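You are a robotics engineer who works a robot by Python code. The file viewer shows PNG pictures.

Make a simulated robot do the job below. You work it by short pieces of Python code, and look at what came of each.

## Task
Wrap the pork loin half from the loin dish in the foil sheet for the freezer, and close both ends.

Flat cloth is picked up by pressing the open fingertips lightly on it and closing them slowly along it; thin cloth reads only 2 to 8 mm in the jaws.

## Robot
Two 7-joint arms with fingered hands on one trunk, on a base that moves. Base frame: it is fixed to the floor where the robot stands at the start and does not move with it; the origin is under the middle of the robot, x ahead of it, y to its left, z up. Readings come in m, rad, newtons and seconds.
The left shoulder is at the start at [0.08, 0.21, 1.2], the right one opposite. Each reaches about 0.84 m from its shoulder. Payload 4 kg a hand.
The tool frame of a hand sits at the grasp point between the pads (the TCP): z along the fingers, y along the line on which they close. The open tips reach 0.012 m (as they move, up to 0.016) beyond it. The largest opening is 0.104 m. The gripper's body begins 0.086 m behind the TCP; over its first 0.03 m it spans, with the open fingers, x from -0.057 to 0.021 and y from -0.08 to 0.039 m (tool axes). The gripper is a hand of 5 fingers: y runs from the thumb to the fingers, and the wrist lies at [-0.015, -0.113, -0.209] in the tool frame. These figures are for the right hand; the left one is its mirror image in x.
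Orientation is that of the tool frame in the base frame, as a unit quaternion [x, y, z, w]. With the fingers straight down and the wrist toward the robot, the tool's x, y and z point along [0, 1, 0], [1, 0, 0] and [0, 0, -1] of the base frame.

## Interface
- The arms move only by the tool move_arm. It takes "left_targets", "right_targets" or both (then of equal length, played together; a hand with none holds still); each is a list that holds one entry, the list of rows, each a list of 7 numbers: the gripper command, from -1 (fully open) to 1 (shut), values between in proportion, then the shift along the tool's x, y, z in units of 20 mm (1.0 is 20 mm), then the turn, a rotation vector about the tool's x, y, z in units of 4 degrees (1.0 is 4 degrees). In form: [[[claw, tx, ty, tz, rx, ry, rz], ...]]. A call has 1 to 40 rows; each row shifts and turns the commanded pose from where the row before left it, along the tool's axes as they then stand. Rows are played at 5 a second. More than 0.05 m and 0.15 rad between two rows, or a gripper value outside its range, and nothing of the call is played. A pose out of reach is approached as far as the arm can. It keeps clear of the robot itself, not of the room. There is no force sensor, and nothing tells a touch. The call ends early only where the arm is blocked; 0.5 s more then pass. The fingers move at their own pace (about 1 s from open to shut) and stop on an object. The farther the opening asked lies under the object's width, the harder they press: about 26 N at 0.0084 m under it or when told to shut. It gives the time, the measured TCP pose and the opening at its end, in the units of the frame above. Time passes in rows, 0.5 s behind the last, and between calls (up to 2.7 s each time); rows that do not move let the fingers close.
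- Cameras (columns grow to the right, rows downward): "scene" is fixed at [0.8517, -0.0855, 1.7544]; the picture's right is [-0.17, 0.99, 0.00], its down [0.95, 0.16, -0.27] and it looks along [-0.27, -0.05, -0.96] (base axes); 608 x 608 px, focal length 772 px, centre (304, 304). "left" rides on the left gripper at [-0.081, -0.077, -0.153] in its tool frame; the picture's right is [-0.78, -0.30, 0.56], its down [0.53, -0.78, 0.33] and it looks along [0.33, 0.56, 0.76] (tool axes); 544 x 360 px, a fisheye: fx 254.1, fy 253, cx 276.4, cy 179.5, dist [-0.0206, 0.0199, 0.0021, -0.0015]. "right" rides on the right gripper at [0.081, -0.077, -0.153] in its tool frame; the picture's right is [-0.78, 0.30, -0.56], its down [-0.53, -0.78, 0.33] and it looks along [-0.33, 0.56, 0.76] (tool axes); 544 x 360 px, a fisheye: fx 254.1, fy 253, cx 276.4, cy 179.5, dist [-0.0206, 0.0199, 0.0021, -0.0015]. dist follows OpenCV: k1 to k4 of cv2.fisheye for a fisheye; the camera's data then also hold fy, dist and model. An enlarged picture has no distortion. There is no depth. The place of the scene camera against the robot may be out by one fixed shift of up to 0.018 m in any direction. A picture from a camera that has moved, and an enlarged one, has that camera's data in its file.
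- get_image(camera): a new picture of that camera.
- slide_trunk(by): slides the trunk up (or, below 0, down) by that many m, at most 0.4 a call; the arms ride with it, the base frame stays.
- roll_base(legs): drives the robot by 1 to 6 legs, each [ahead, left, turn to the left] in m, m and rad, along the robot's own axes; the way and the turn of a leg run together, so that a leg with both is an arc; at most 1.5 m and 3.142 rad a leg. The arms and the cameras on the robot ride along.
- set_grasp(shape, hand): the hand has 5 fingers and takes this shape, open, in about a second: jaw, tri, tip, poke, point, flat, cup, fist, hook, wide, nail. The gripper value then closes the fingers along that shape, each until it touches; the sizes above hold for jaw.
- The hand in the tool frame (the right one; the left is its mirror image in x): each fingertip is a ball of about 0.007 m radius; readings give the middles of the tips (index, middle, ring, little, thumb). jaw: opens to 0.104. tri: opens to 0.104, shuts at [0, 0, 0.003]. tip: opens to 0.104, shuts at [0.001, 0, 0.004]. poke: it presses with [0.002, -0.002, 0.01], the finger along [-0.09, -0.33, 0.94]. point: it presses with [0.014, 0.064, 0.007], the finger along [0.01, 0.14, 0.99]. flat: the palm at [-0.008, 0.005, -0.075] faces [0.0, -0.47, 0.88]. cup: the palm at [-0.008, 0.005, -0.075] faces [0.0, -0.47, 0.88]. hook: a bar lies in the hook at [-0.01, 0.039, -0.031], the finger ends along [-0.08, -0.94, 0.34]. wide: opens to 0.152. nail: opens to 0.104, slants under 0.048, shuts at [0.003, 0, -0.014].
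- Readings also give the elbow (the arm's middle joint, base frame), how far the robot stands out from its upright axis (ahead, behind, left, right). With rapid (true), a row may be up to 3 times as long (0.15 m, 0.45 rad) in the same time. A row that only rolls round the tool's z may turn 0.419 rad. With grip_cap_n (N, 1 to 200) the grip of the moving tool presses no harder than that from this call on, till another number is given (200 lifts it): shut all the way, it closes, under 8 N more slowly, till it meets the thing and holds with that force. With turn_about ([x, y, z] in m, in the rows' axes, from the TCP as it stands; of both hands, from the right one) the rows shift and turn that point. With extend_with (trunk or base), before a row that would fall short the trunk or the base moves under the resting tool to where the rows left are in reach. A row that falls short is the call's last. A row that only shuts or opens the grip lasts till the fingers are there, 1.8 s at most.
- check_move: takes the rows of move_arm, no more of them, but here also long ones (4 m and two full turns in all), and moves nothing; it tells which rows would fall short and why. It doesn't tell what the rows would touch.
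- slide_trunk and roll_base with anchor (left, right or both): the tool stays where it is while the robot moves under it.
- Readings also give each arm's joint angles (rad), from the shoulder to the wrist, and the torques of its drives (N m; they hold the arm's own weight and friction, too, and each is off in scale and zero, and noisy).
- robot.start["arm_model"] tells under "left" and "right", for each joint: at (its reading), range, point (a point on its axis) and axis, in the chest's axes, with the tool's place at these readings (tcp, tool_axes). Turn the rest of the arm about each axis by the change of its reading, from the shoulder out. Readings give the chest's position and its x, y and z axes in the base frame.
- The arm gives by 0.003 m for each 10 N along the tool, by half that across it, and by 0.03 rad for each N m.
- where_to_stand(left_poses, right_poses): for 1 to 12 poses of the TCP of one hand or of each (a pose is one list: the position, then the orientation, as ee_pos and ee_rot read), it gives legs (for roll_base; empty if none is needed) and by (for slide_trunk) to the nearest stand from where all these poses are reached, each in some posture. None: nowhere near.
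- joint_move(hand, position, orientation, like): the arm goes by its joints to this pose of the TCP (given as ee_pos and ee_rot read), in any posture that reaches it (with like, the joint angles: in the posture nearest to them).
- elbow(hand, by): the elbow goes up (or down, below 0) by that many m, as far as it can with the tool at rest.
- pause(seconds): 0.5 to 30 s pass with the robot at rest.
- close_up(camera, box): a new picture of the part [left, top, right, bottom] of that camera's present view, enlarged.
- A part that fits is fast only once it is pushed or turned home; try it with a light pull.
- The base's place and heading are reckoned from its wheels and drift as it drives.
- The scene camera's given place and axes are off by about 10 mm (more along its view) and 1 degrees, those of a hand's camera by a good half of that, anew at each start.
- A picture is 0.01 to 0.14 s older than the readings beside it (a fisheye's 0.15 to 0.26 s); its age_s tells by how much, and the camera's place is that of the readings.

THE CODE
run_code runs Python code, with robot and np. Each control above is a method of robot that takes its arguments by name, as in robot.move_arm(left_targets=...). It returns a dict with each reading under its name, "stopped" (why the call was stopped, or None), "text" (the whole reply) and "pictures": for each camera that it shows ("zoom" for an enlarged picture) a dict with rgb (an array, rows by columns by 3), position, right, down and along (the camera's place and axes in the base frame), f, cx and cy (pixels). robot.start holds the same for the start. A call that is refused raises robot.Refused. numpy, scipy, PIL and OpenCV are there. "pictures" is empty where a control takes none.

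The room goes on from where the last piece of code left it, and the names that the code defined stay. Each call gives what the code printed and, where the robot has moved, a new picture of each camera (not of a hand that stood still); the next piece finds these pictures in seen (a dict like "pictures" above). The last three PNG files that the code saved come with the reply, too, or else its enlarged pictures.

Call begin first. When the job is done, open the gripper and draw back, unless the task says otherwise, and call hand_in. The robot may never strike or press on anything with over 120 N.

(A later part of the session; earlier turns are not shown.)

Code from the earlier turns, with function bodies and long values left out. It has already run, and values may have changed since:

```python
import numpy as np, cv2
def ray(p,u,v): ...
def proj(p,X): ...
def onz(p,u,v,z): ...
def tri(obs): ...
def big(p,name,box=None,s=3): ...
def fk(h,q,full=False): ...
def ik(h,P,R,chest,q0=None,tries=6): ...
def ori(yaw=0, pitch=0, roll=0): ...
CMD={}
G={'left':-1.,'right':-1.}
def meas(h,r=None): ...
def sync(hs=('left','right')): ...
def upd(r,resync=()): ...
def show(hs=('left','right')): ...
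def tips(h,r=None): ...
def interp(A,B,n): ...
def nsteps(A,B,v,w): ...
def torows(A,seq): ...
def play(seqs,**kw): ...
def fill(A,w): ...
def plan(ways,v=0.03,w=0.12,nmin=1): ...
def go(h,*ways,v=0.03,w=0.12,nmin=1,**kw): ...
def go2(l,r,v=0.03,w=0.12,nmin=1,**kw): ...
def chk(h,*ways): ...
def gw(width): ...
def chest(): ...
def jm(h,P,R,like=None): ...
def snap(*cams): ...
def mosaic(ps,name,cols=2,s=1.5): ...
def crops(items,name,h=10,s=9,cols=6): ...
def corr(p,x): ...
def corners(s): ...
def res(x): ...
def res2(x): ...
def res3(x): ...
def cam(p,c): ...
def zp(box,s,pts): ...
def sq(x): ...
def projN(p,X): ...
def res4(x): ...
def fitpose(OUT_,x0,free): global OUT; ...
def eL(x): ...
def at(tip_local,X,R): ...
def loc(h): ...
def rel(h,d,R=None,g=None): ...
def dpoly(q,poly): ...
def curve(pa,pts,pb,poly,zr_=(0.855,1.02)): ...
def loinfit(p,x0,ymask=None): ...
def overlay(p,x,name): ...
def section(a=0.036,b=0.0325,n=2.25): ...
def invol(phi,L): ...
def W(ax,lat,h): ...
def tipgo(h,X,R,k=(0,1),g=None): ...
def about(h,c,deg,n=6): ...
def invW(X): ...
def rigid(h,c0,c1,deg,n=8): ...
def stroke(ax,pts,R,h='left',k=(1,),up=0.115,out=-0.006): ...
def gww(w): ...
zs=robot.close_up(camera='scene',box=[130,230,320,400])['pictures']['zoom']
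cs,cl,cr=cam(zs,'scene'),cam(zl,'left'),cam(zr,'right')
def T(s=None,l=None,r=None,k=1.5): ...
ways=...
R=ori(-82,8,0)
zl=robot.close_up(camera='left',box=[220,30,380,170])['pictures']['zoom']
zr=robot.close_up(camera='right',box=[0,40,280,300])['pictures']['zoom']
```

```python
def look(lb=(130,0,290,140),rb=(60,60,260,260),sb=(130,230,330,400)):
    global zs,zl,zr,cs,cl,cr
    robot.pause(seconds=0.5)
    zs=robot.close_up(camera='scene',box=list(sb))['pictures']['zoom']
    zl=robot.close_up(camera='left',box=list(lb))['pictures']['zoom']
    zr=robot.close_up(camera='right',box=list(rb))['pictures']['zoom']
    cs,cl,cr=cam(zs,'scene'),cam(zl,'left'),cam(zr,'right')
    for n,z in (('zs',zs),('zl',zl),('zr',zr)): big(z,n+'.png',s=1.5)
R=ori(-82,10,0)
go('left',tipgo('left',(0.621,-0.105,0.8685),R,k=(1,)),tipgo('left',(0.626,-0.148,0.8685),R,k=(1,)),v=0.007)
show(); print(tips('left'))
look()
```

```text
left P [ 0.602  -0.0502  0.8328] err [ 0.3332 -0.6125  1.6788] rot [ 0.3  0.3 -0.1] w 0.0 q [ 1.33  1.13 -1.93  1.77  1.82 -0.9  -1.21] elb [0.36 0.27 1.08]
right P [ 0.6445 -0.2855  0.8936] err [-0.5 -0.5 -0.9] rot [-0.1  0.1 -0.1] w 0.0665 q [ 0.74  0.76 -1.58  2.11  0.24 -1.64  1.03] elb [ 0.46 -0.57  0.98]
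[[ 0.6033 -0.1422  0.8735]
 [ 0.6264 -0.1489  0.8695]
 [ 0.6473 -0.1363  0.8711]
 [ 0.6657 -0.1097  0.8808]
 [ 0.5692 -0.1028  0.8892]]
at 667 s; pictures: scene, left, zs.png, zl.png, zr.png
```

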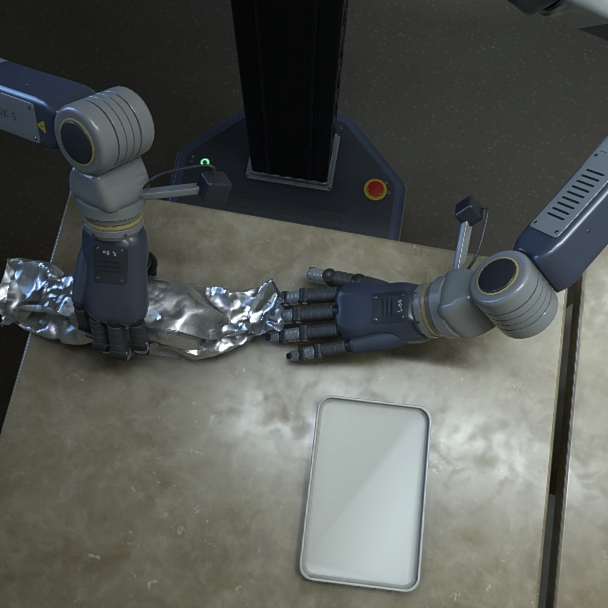

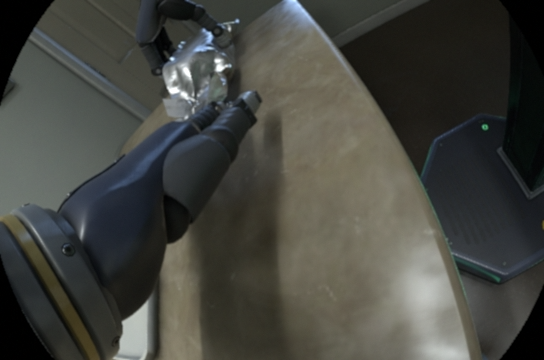

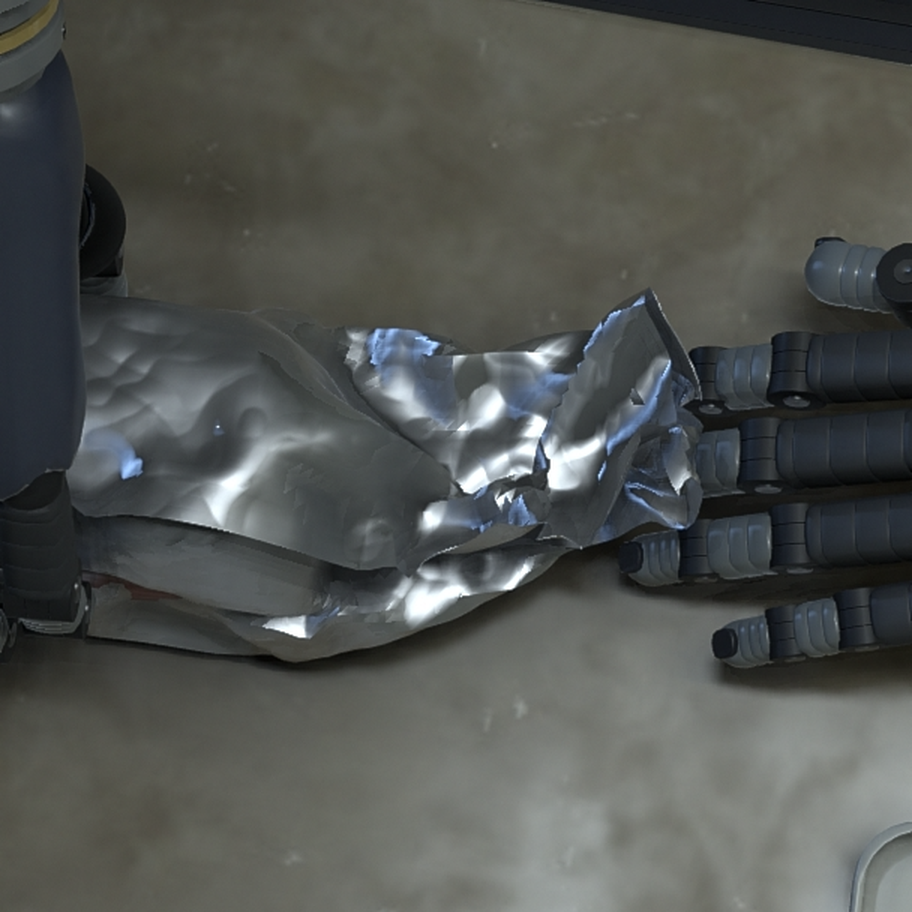

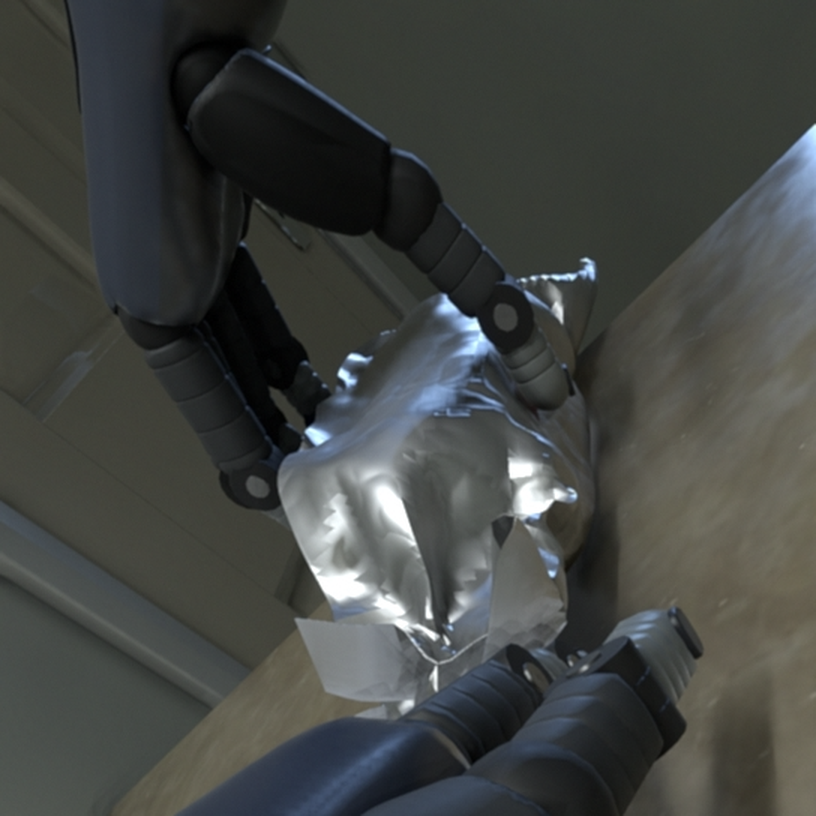

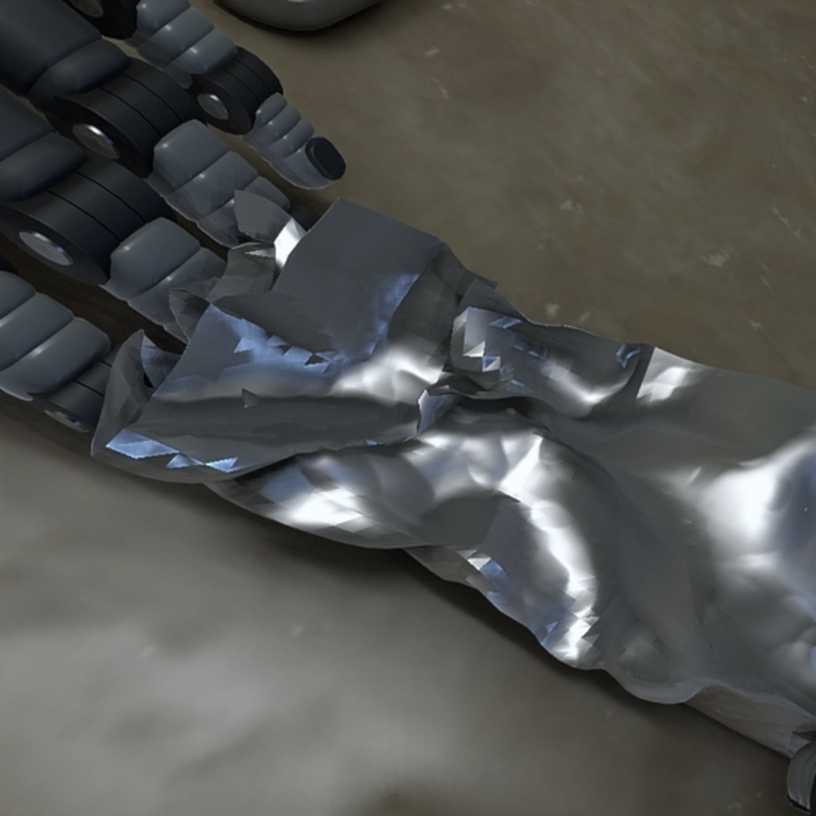

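```python
R=ori(-82,8,0)
path=[(0.625,-0.156,0.872),(0.625,-0.162,0.884),(0.627,-0.171,0.896),(0.630,-0.183,0.905)]
go('left',*[tipgo('left',p,R,k=(1,)) for p in path],v=0.006)
show(); print(tips('left'))
look()
```

```text
left P [ 0.6053 -0.0856  0.8716] err [-0.1938 -2.2434  0.4367] rot [-0.2 -0.2 -0.2] w 0.0 q [ 1.21  1.22 -1.86  1.88  1.77 -0.86 -0.96] elb [0.39 0.28 1.1 ]
right P [ 0.6445 -0.2855  0.8937] err [-0.5 -0.5 -0.8] rot [-0.1  0.1 -0.1] w 0.0665 q [ 0.74  0.76 -1.59  2.1   0.24 -1.64  1.03] elb [ 0.45 -0.57  0.98]
[[ 0.6064 -0.1786  0.9099]
 [ 0.6294 -0.1852  0.9058]
 [ 0.6504 -0.1728  0.9077]
 [ 0.6688 -0.1464  0.9182]
 [ 0.5723 -0.1396  0.9265]]
at 670 s; pictures: scene, left, zs.png, zl.png, zr.png
```

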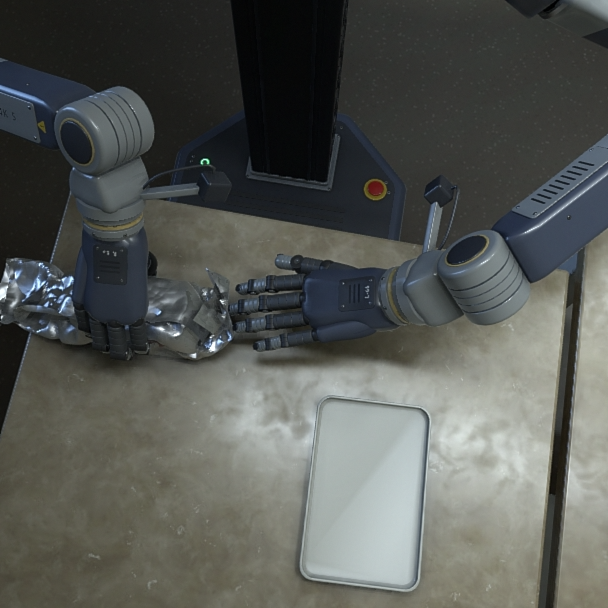

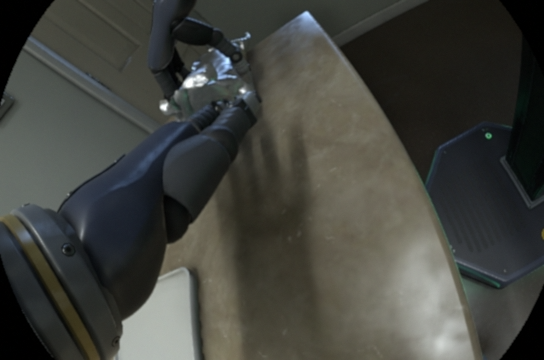

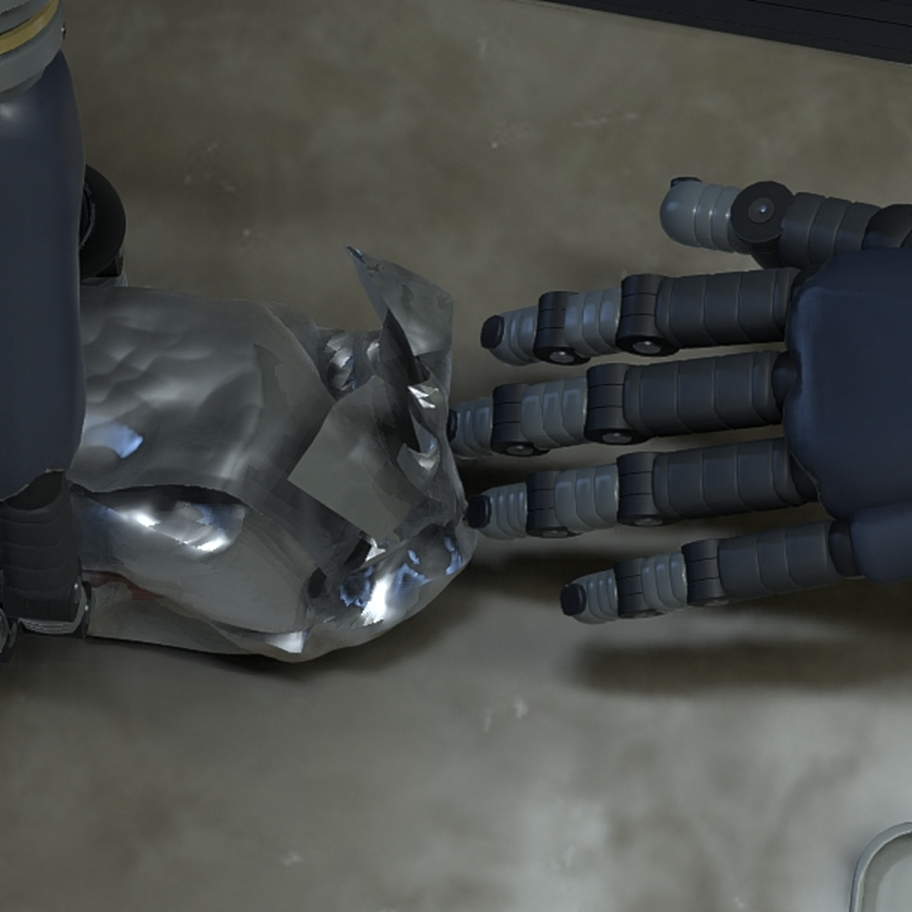

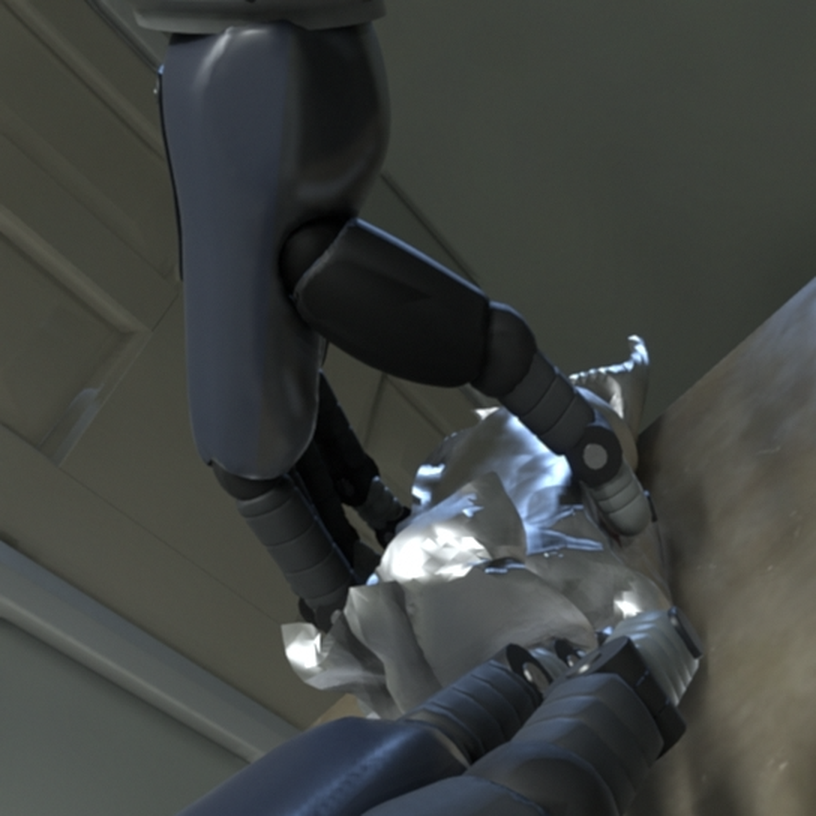

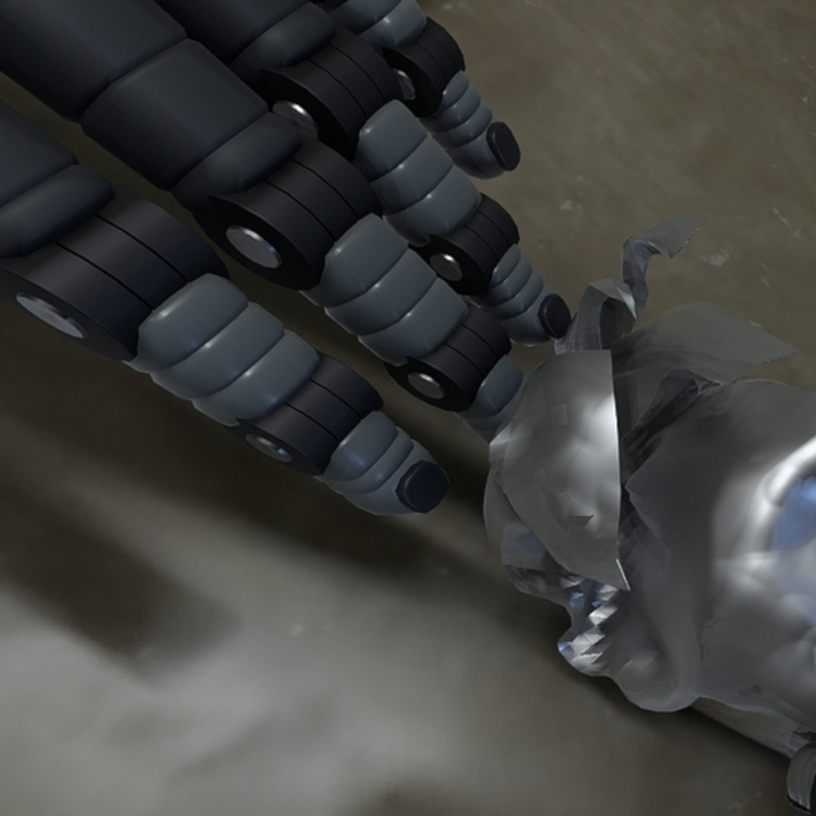

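```python
R=ori(-84,6,0)
path=[(0.631,-0.195,0.912),(0.632,-0.205,0.920),(0.634,-0.215,0.928)]
go('left',*[tipgo('left',p,R,k=(1,)) for p in path],v=0.006)
show(); print(tips('left'))
look()
```

```text
left P [ 0.6121 -0.1133  0.8982] err [-0.7693  0.1494  0.4534] rot [ 0.2  0.2 -0.2] w 0.0 q [ 1.05  1.29 -1.78  1.89  1.74 -0.88 -0.79] elb [0.44 0.26 1.12]
right P [ 0.6445 -0.2855  0.8937] err [-0.5 -0.5 -0.8] rot [-0.1  0.1 -0.1] w 0.0665 q [ 0.74  0.76 -1.59  2.11  0.24 -1.64  1.03] elb [ 0.45 -0.57  0.98]
[[ 0.6103 -0.2078  0.9326]
 [ 0.6331 -0.215   0.9279]
 [ 0.6545 -0.2034  0.9301]
 [ 0.6739 -0.1782  0.9415]
 [ 0.5778 -0.1684  0.9512]]
at 673 s; pictures: scene, left, zs.png, zl.png, zr.png
```

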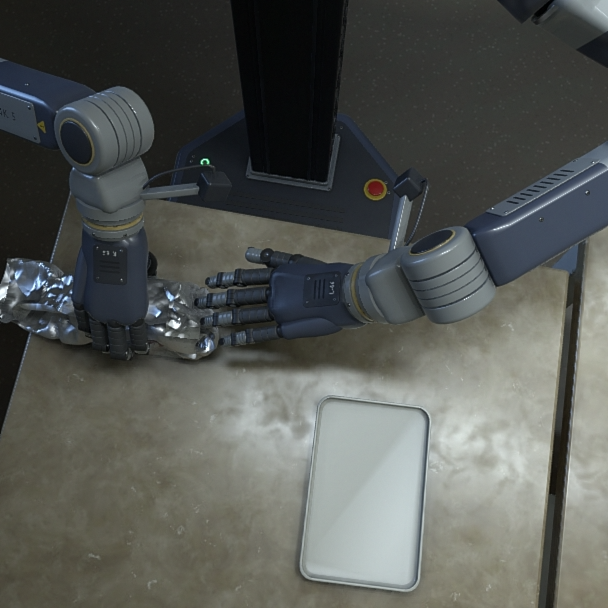

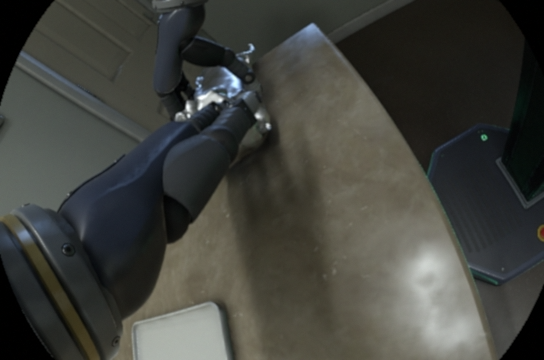

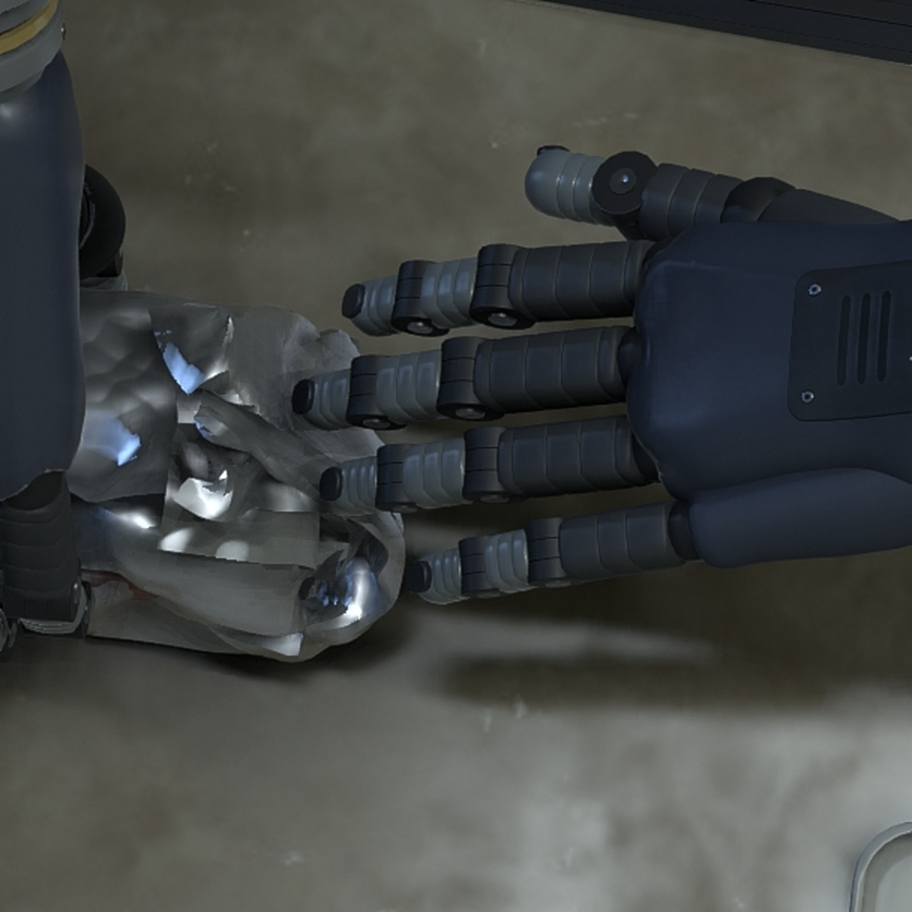

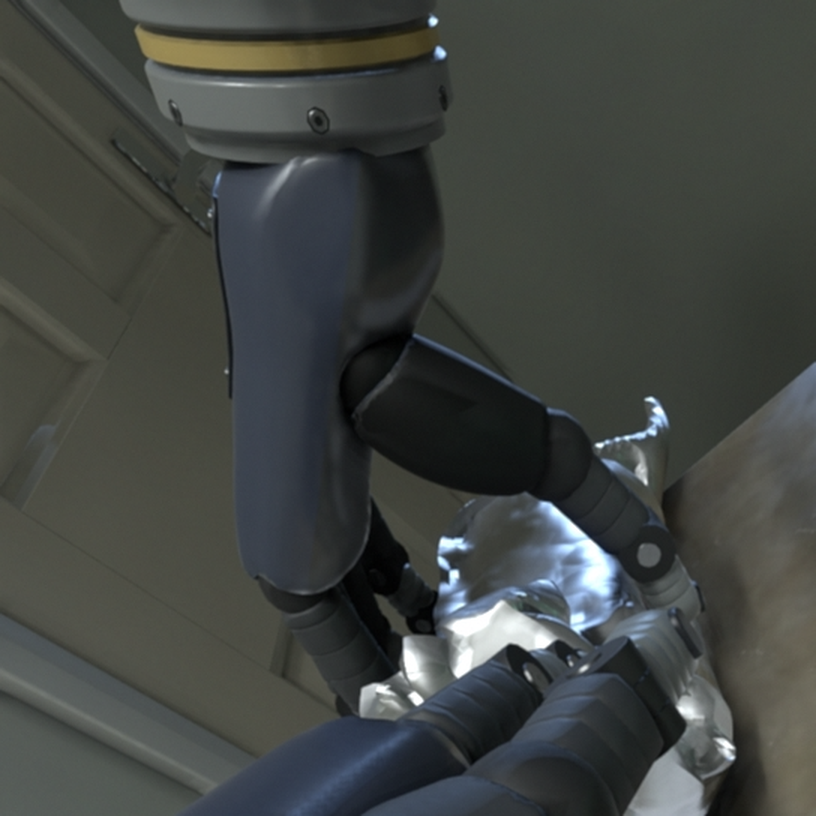

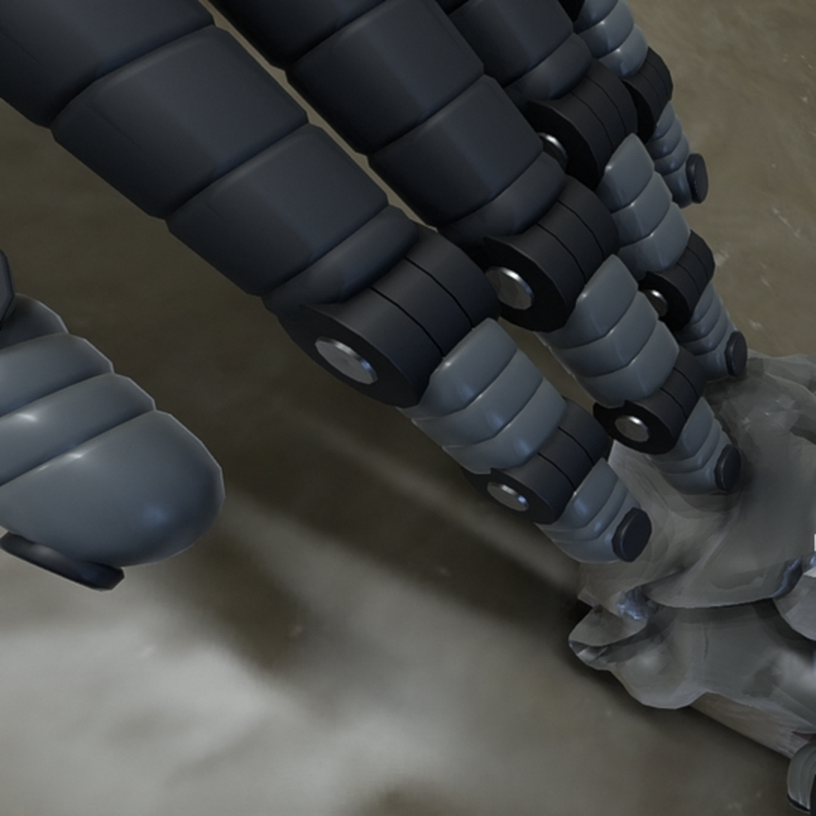

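```python
R=ori(-88,8,0)
path=[(0.638,-0.226,0.934),(0.641,-0.243,0.934),(0.642,-0.246,0.9265)]
go('left',*[tipgo('left',p,R,k=(1,)) for p in path],v=0.005)
show(); print(tips('left'))
look(rb=(100,120,300,300))
```

```text
left P [ 0.6263 -0.1454  0.8953] err [-1.7436 -1.0592  2.6367] rot [0.1 0.4 0.3] w 0.0 q [ 0.93  1.25 -1.75  1.8   1.78 -0.88 -0.85] elb [0.47 0.24 1.11]
right P [ 0.6445 -0.2856  0.8937] err [-0.5 -0.6 -0.8] rot [-0.1  0.1 -0.1] w 0.0665 q [ 0.74  0.76 -1.59  2.11  0.24 -1.64  1.03] elb [ 0.45 -0.57  0.98]
[[ 0.6187 -0.2382  0.9333]
 [ 0.6406 -0.2493  0.9318]
 [ 0.6622 -0.2385  0.932 ]
 [ 0.684  -0.2123  0.9411]
 [ 0.5888 -0.1962  0.9504]]
at 676 s; pictures: scene, left, zs.png, zl.png, zr.png
```

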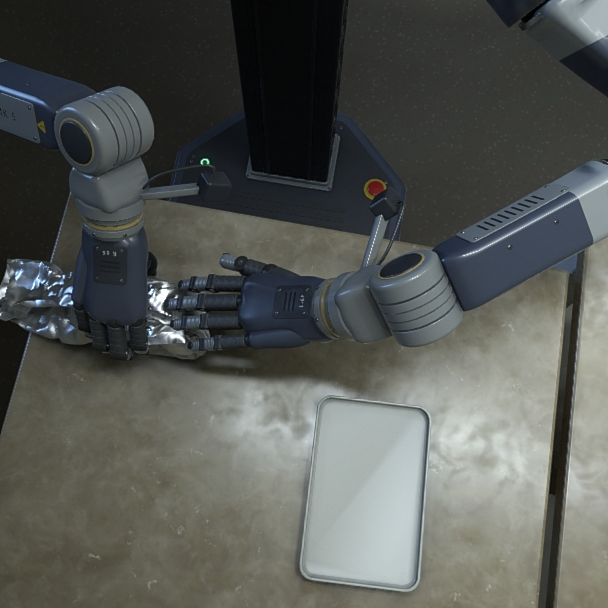

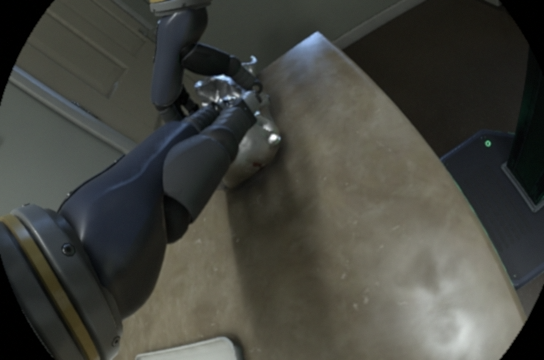

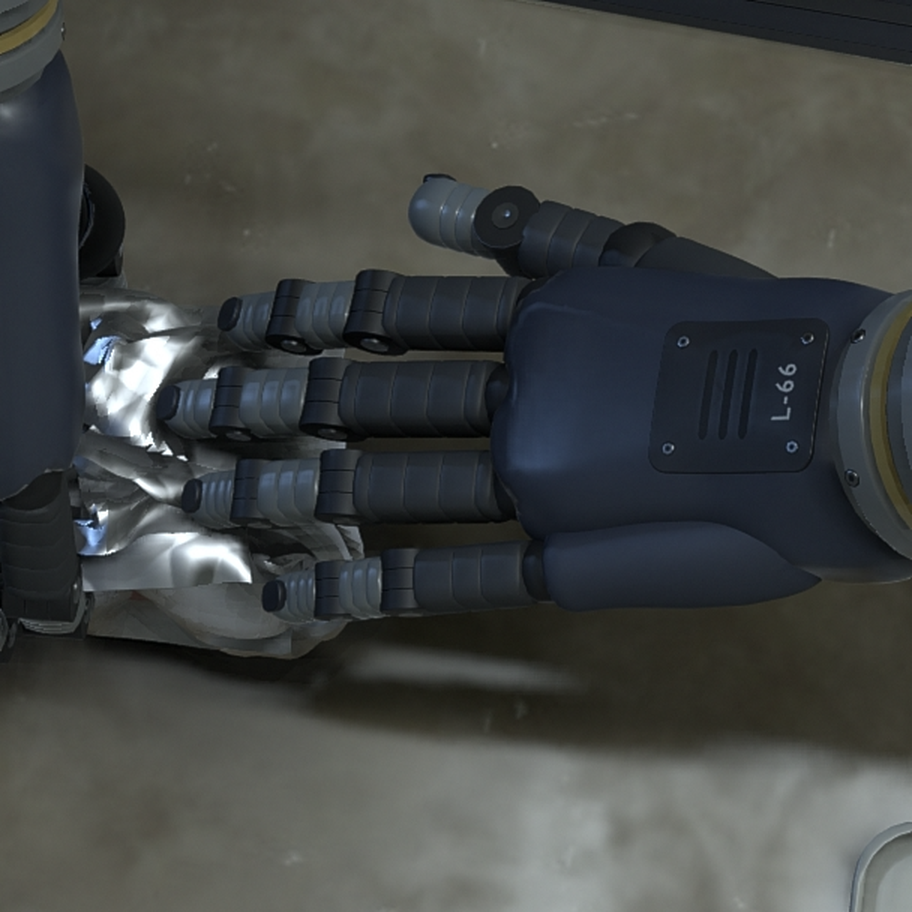

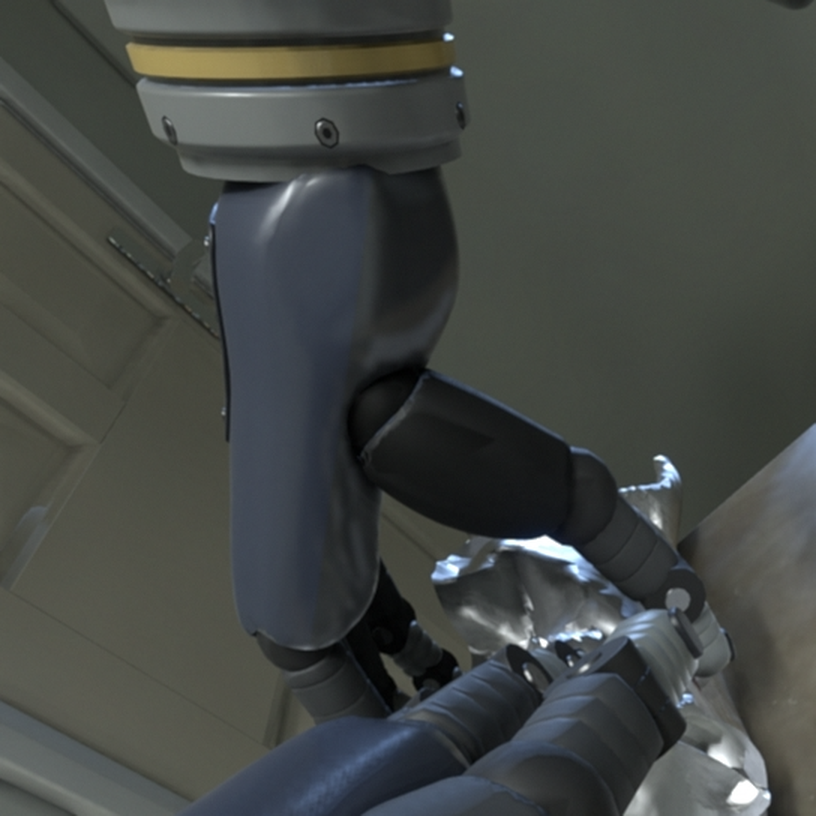

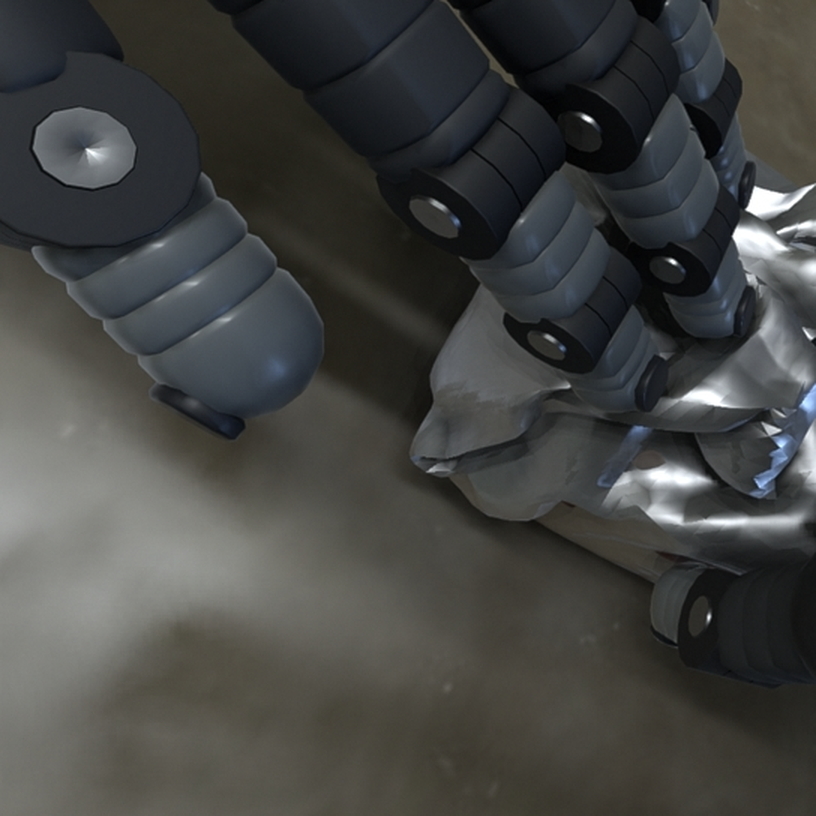

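```python
R=ori(-88,8,0)
path=[(0.642,-0.240,0.945),(0.642,-0.215,0.97),(0.642,-0.16,0.96),(0.642,-0.14,0.92)]
go('left',*[tipgo('left',p,R,k=(1,)) for p in path],v=0.012)
show(); print(tips('left'))
look(rb=(100,100,300,280))
```

```text
left P [ 0.6279 -0.0359  0.8824] err [-0.5661  0.2119 -0.8268] rot [0.1 0.2 0.2] w 0.0 q [ 1.22  1.22 -1.74  1.72  1.92 -1.1  -1.21] elb [0.39 0.27 1.1 ]
right P [ 0.6445 -0.2855  0.8938] err [-0.5 -0.5 -0.7] rot [-0.1  0.1 -0.1] w 0.0665 q [ 0.74  0.76 -1.59  2.11  0.24 -1.64  1.03] elb [ 0.45 -0.57  0.98]
[[ 0.62   -0.1287  0.9203]
 [ 0.6416 -0.1376  0.9168]
 [ 0.6629 -0.1288  0.9201]
 [ 0.6853 -0.1029  0.9284]
 [ 0.59   -0.0866  0.9373]]
at 682 s; pictures: scene, left, zs.png, zl.png, zr.png
```

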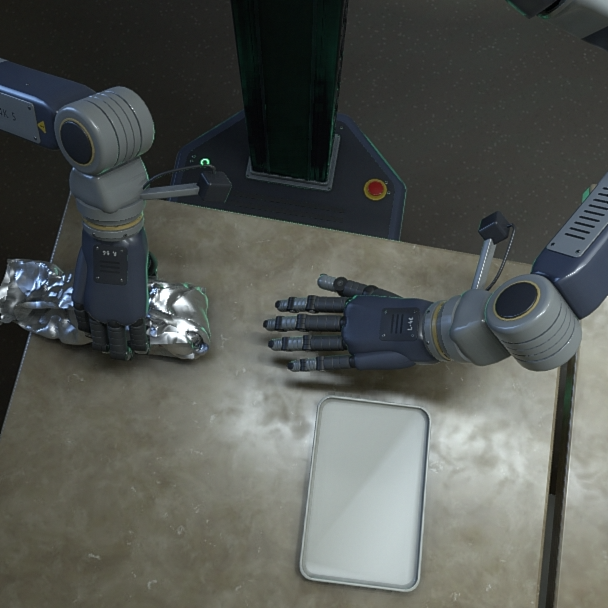

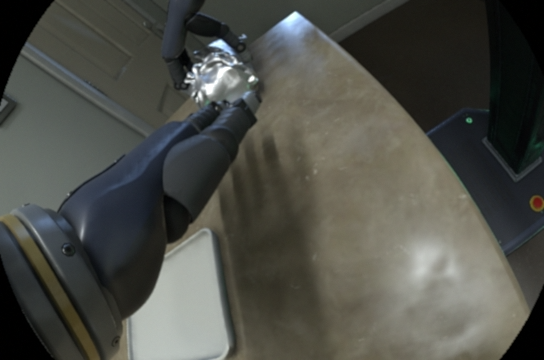

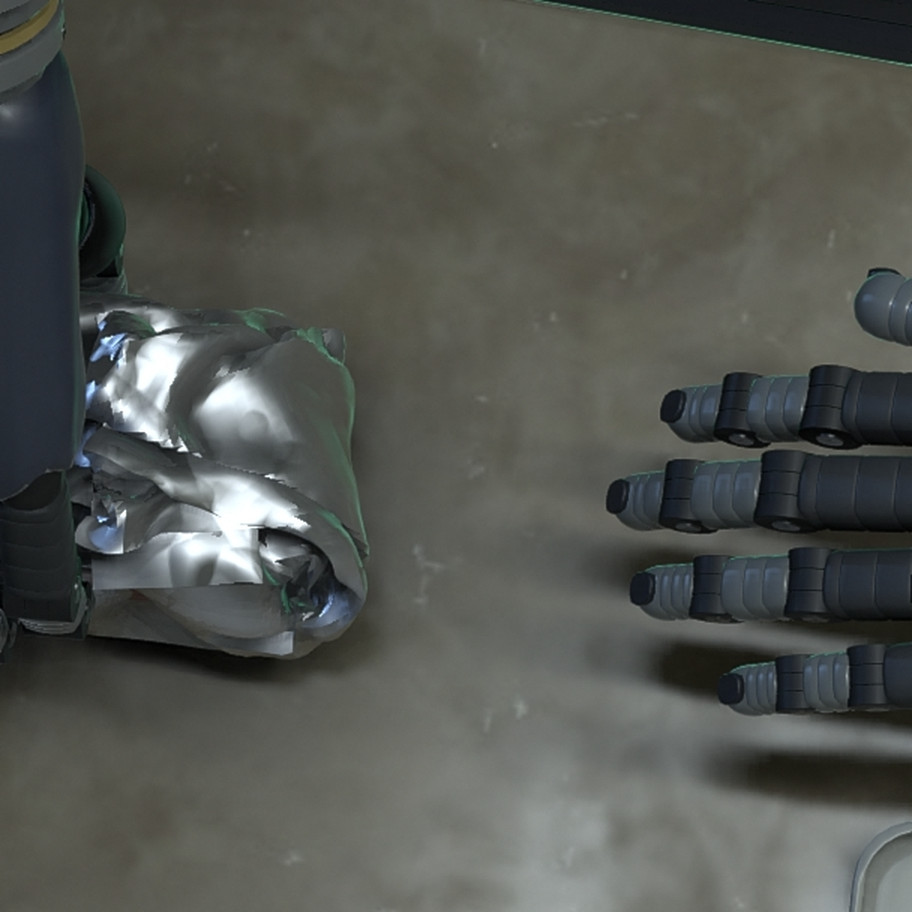

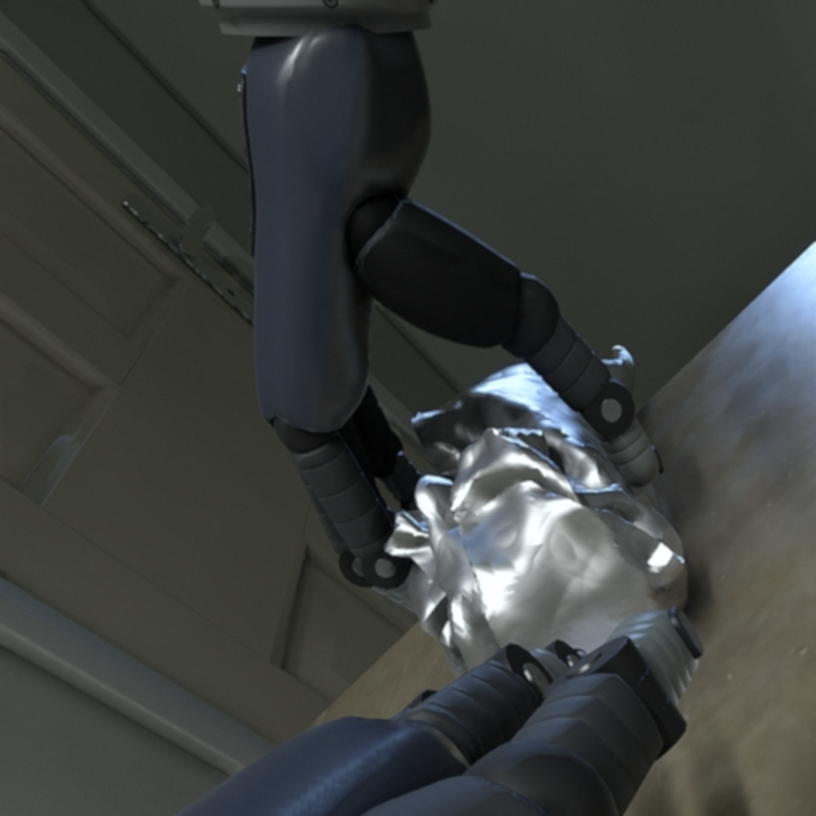

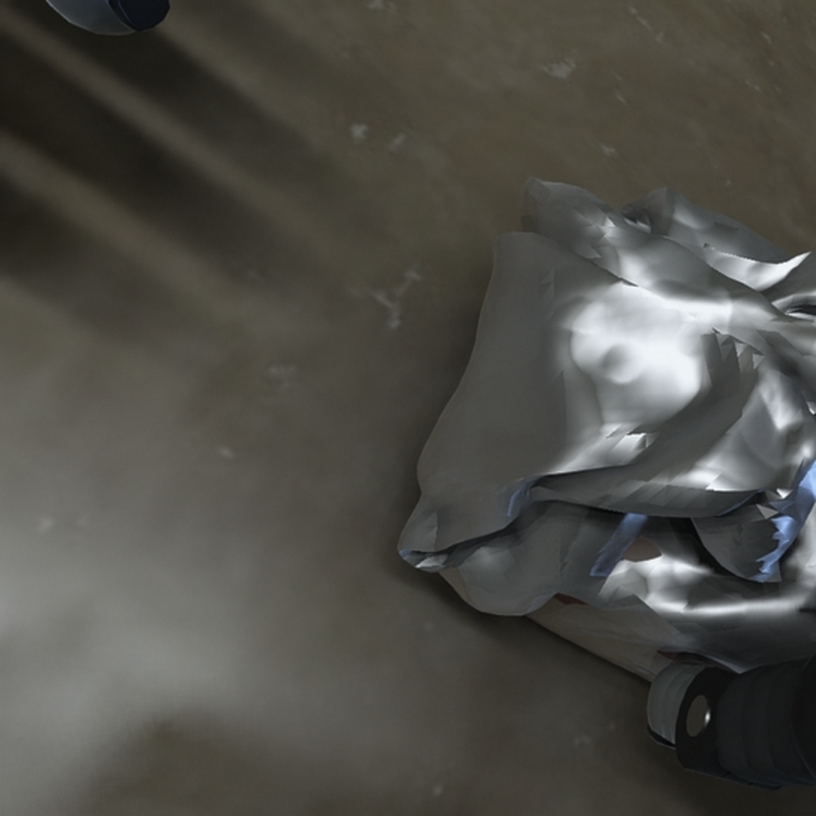

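```python
P,R=CMD['right']
go('right',(P,R,gww(0.085)),nmin=3,grip_cap_n=8)
go('right',(P,R,gww(0.11)),nmin=3)
go('right',rel('right',(0,0,0.04)),rel('right',(0,-0.01,0.10)),v=0.012)
go('right',rel('right',(-0.03,-0.17,0.03)),v=0.025)
show()
look(sb=(0,210,240,410),rb=(60,60,300,260))
```

```text
left P [ 0.6274 -0.0373  0.8817] err [-1.0661 -1.1881 -1.5268] rot [0.2 0.2 0.2] w 0.0 q [ 1.22  1.22 -1.74  1.71  1.92 -1.1  -1.21] elb [0.39 0.28 1.1 ]
right P [ 0.6154 -0.4633  1.0243] err [ 0.4  1.7 -0.2] rot [-0.2  0.2 -0.1] w 0.1104 q [ 1.34  1.09 -1.12  2.32  1.04 -1.7   0.6 ] elb [ 0.36 -0.68  1.05]
at 690 s; pictures: scene, right, zs.png, zl.png, zr.png
```

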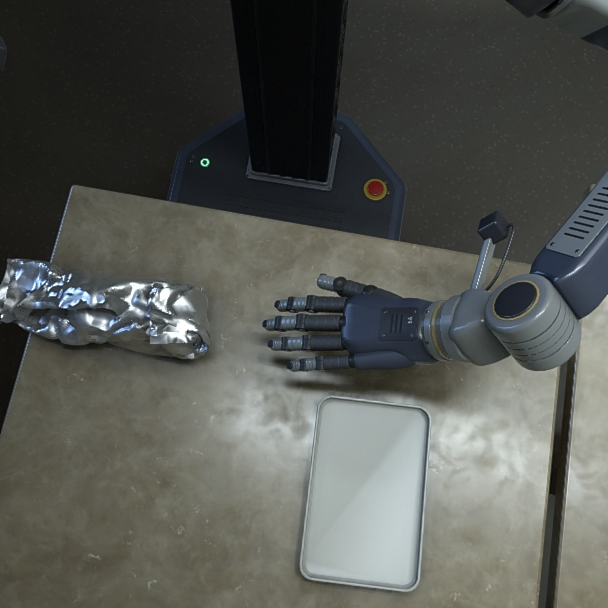

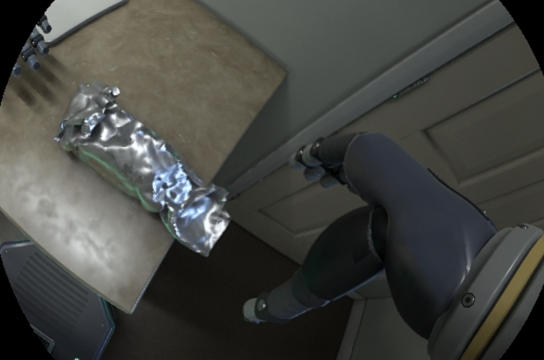

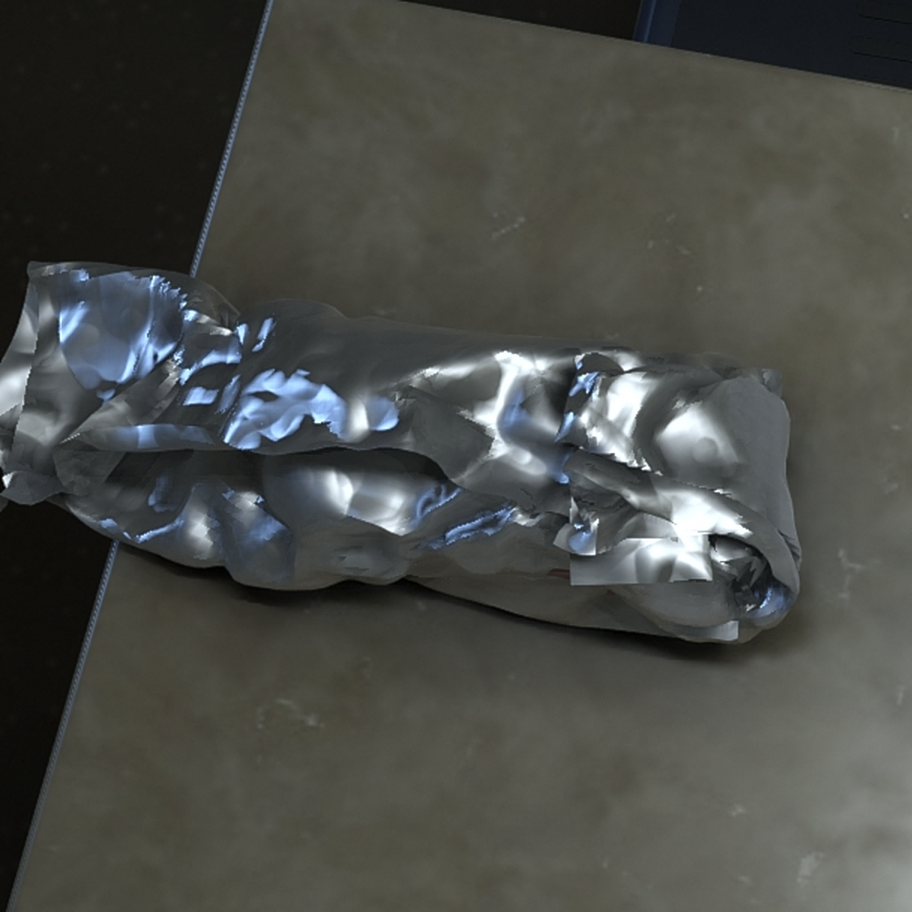

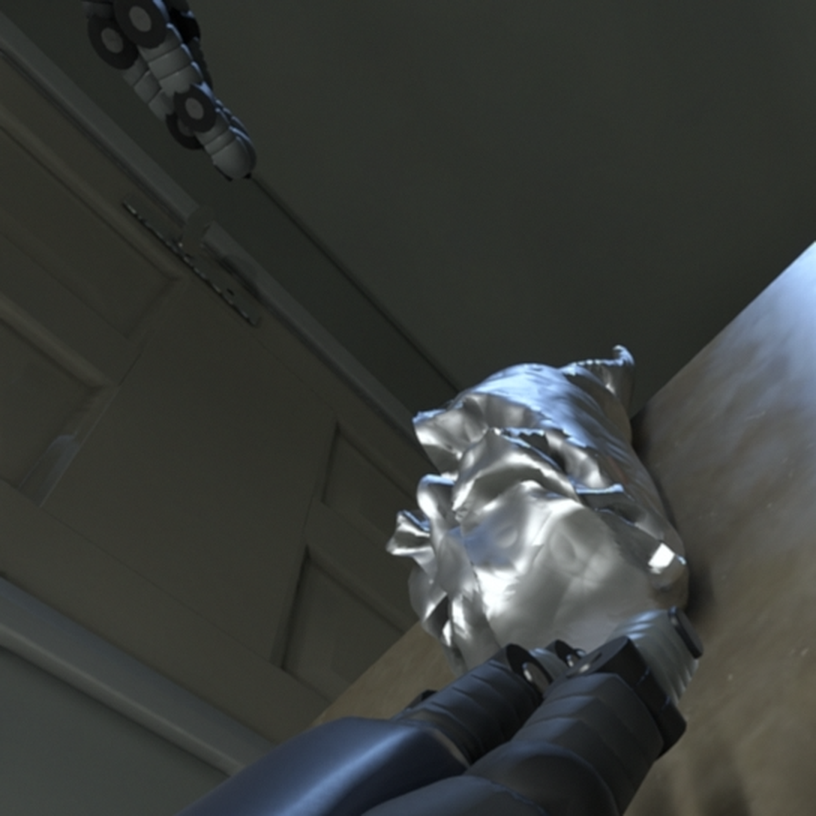

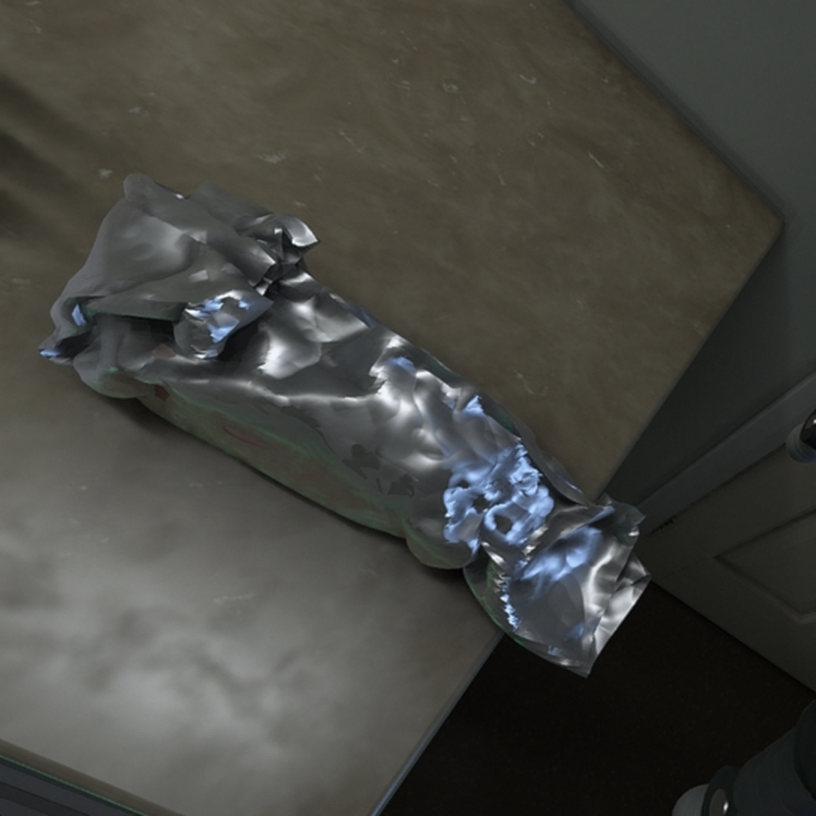

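```python
print('near tip',T((30,264),None,(587,675)))
print('left fold corner',T((571,585),None,(318,241)))
print('left near ear',T((780,375),None,(42,355)))
print('waist near',T((238,318),None,(468,568)))
print('tip far',T((3,500),None,(640,515)))
print('flap kink',T((415,452),None,(405,345)))
print('flap 2',T((232,447),None,(527,450)))
for u,v in [(200,270),(115,542),(270,0),(10,900)]: print(onz(cs,u/1.5,v/1.5,0.86))
R=ori(88,8,0)
P0=np.array([0.63,-0.66,0.95])
chk('right',(P0,R))
```

```text
near tip (array([ 0.6022, -0.4649,  0.8756]), [0.0005, 0.0005])
left fold corner (array([ 0.6846, -0.2647,  0.9257]), [0.0007, 0.0007])
left near ear (array([ 0.6024, -0.2253,  0.8827]), [0.0, 0.0])
waist near (array([ 0.6129, -0.3896,  0.8926]), [0.0012, 0.0012])
tip far (array([ 0.6811, -0.4435,  0.8968]), [0.0014, 0.0014])
flap kink (array([ 0.6583, -0.3162,  0.9401]), [0.0027, 0.0027])
flap 2 (array([ 0.6607, -0.3754,  0.9206]), [0.0028, 0.0028])
[ 0.5915 -0.4184  0.86  ]
[ 0.6824 -0.423   0.86  ]
[ 0.4973 -0.4181  0.86  ]
[ 0.795  -0.4267  0.86  ]
every row is in reach
right fingertips at the last pose, as now bent (base frame): [[0.625, -0.598, 0.958], [0.642, -0.599, 0.957], [0.658, -0.599, 0.961], [0.674, -0.605, 0.979], [0.626, -0.721, 0.942]]
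at 690 s; pictures: scene
```

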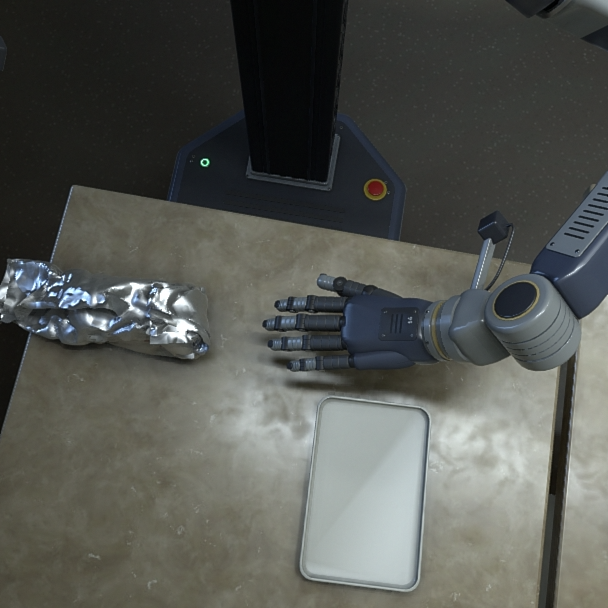

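```python
R=ori(88,8,0)
go('right',((0.63,-0.62,1.0),R,-1),v=0.03)
upd(robot.set_grasp(shape='flat',hand='right')); G['right']=-1
print(loc('right'))
go('right',tipgo('right',(0.645,-0.52,0.92),R,k=(1,)),v=0.025)
RL=ori(-88,2,-6)
go('left',tipgo('left',(0.635,-0.16,0.985),RL,k=(1,)),tipgo('left',(0.632,-0.305,0.98),RL,k=(1,)),v=0.025)
go('left',tipgo('left',(0.636,-0.308,0.95),RL,k=(1,)),tipgo('left',(0.647,-0.308,0.936),RL,k=(1,)),tipgo('left',(0.650,-0.308,0.926),RL,k=(1,)),v=0.006)
show(); print(tips('left'),tips('right'))
look(sb=(0,210,240,410),rb=(250,0,430,160))
```

```text
[[ 0.0106  0.0955 -0.0239]
 [-0.0116  0.1039 -0.0171]
 [-0.0321  0.0955 -0.0213]
 [-0.0533  0.0744 -0.035 ]
 [ 0.052   0.0499 -0.0453]]
left P [ 0.6344 -0.2038  0.9031] err [-0.1991 -0.503  -0.3391] rot [ 0.1 -0.2 -0.3] w 0.0 q [ 0.62  1.36 -1.73  1.67  1.81 -0.9  -0.62] elb [0.54 0.19 1.14]
right P [ 0.6295 -0.6217  0.8882] err [-0.3994 -1.6571 -0.4063] rot [-0.2  0.  -0.2] w 0.0958 q [ 1.39  1.16 -1.39  1.12  1.89 -1.74 -1.78] elb [ 0.35 -0.69  1.08]
[[ 0.6283 -0.2999  0.9321]
 [ 0.6492 -0.3086  0.9255]
 [ 0.671  -0.3005  0.9275]
 [ 0.6946 -0.2758  0.936 ]
 [ 0.6011 -0.2594  0.9562]] [[ 0.6215 -0.5295  0.9248]
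 [ 0.6442 -0.5196  0.9222]
 [ 0.6642 -0.5314  0.9208]
 [ 0.6871 -0.555   0.9348]
 [ 0.591  -0.5709  0.9417]]
at 703 s; pictures: scene, right, left, zs.png, zl.png, zr.png
```

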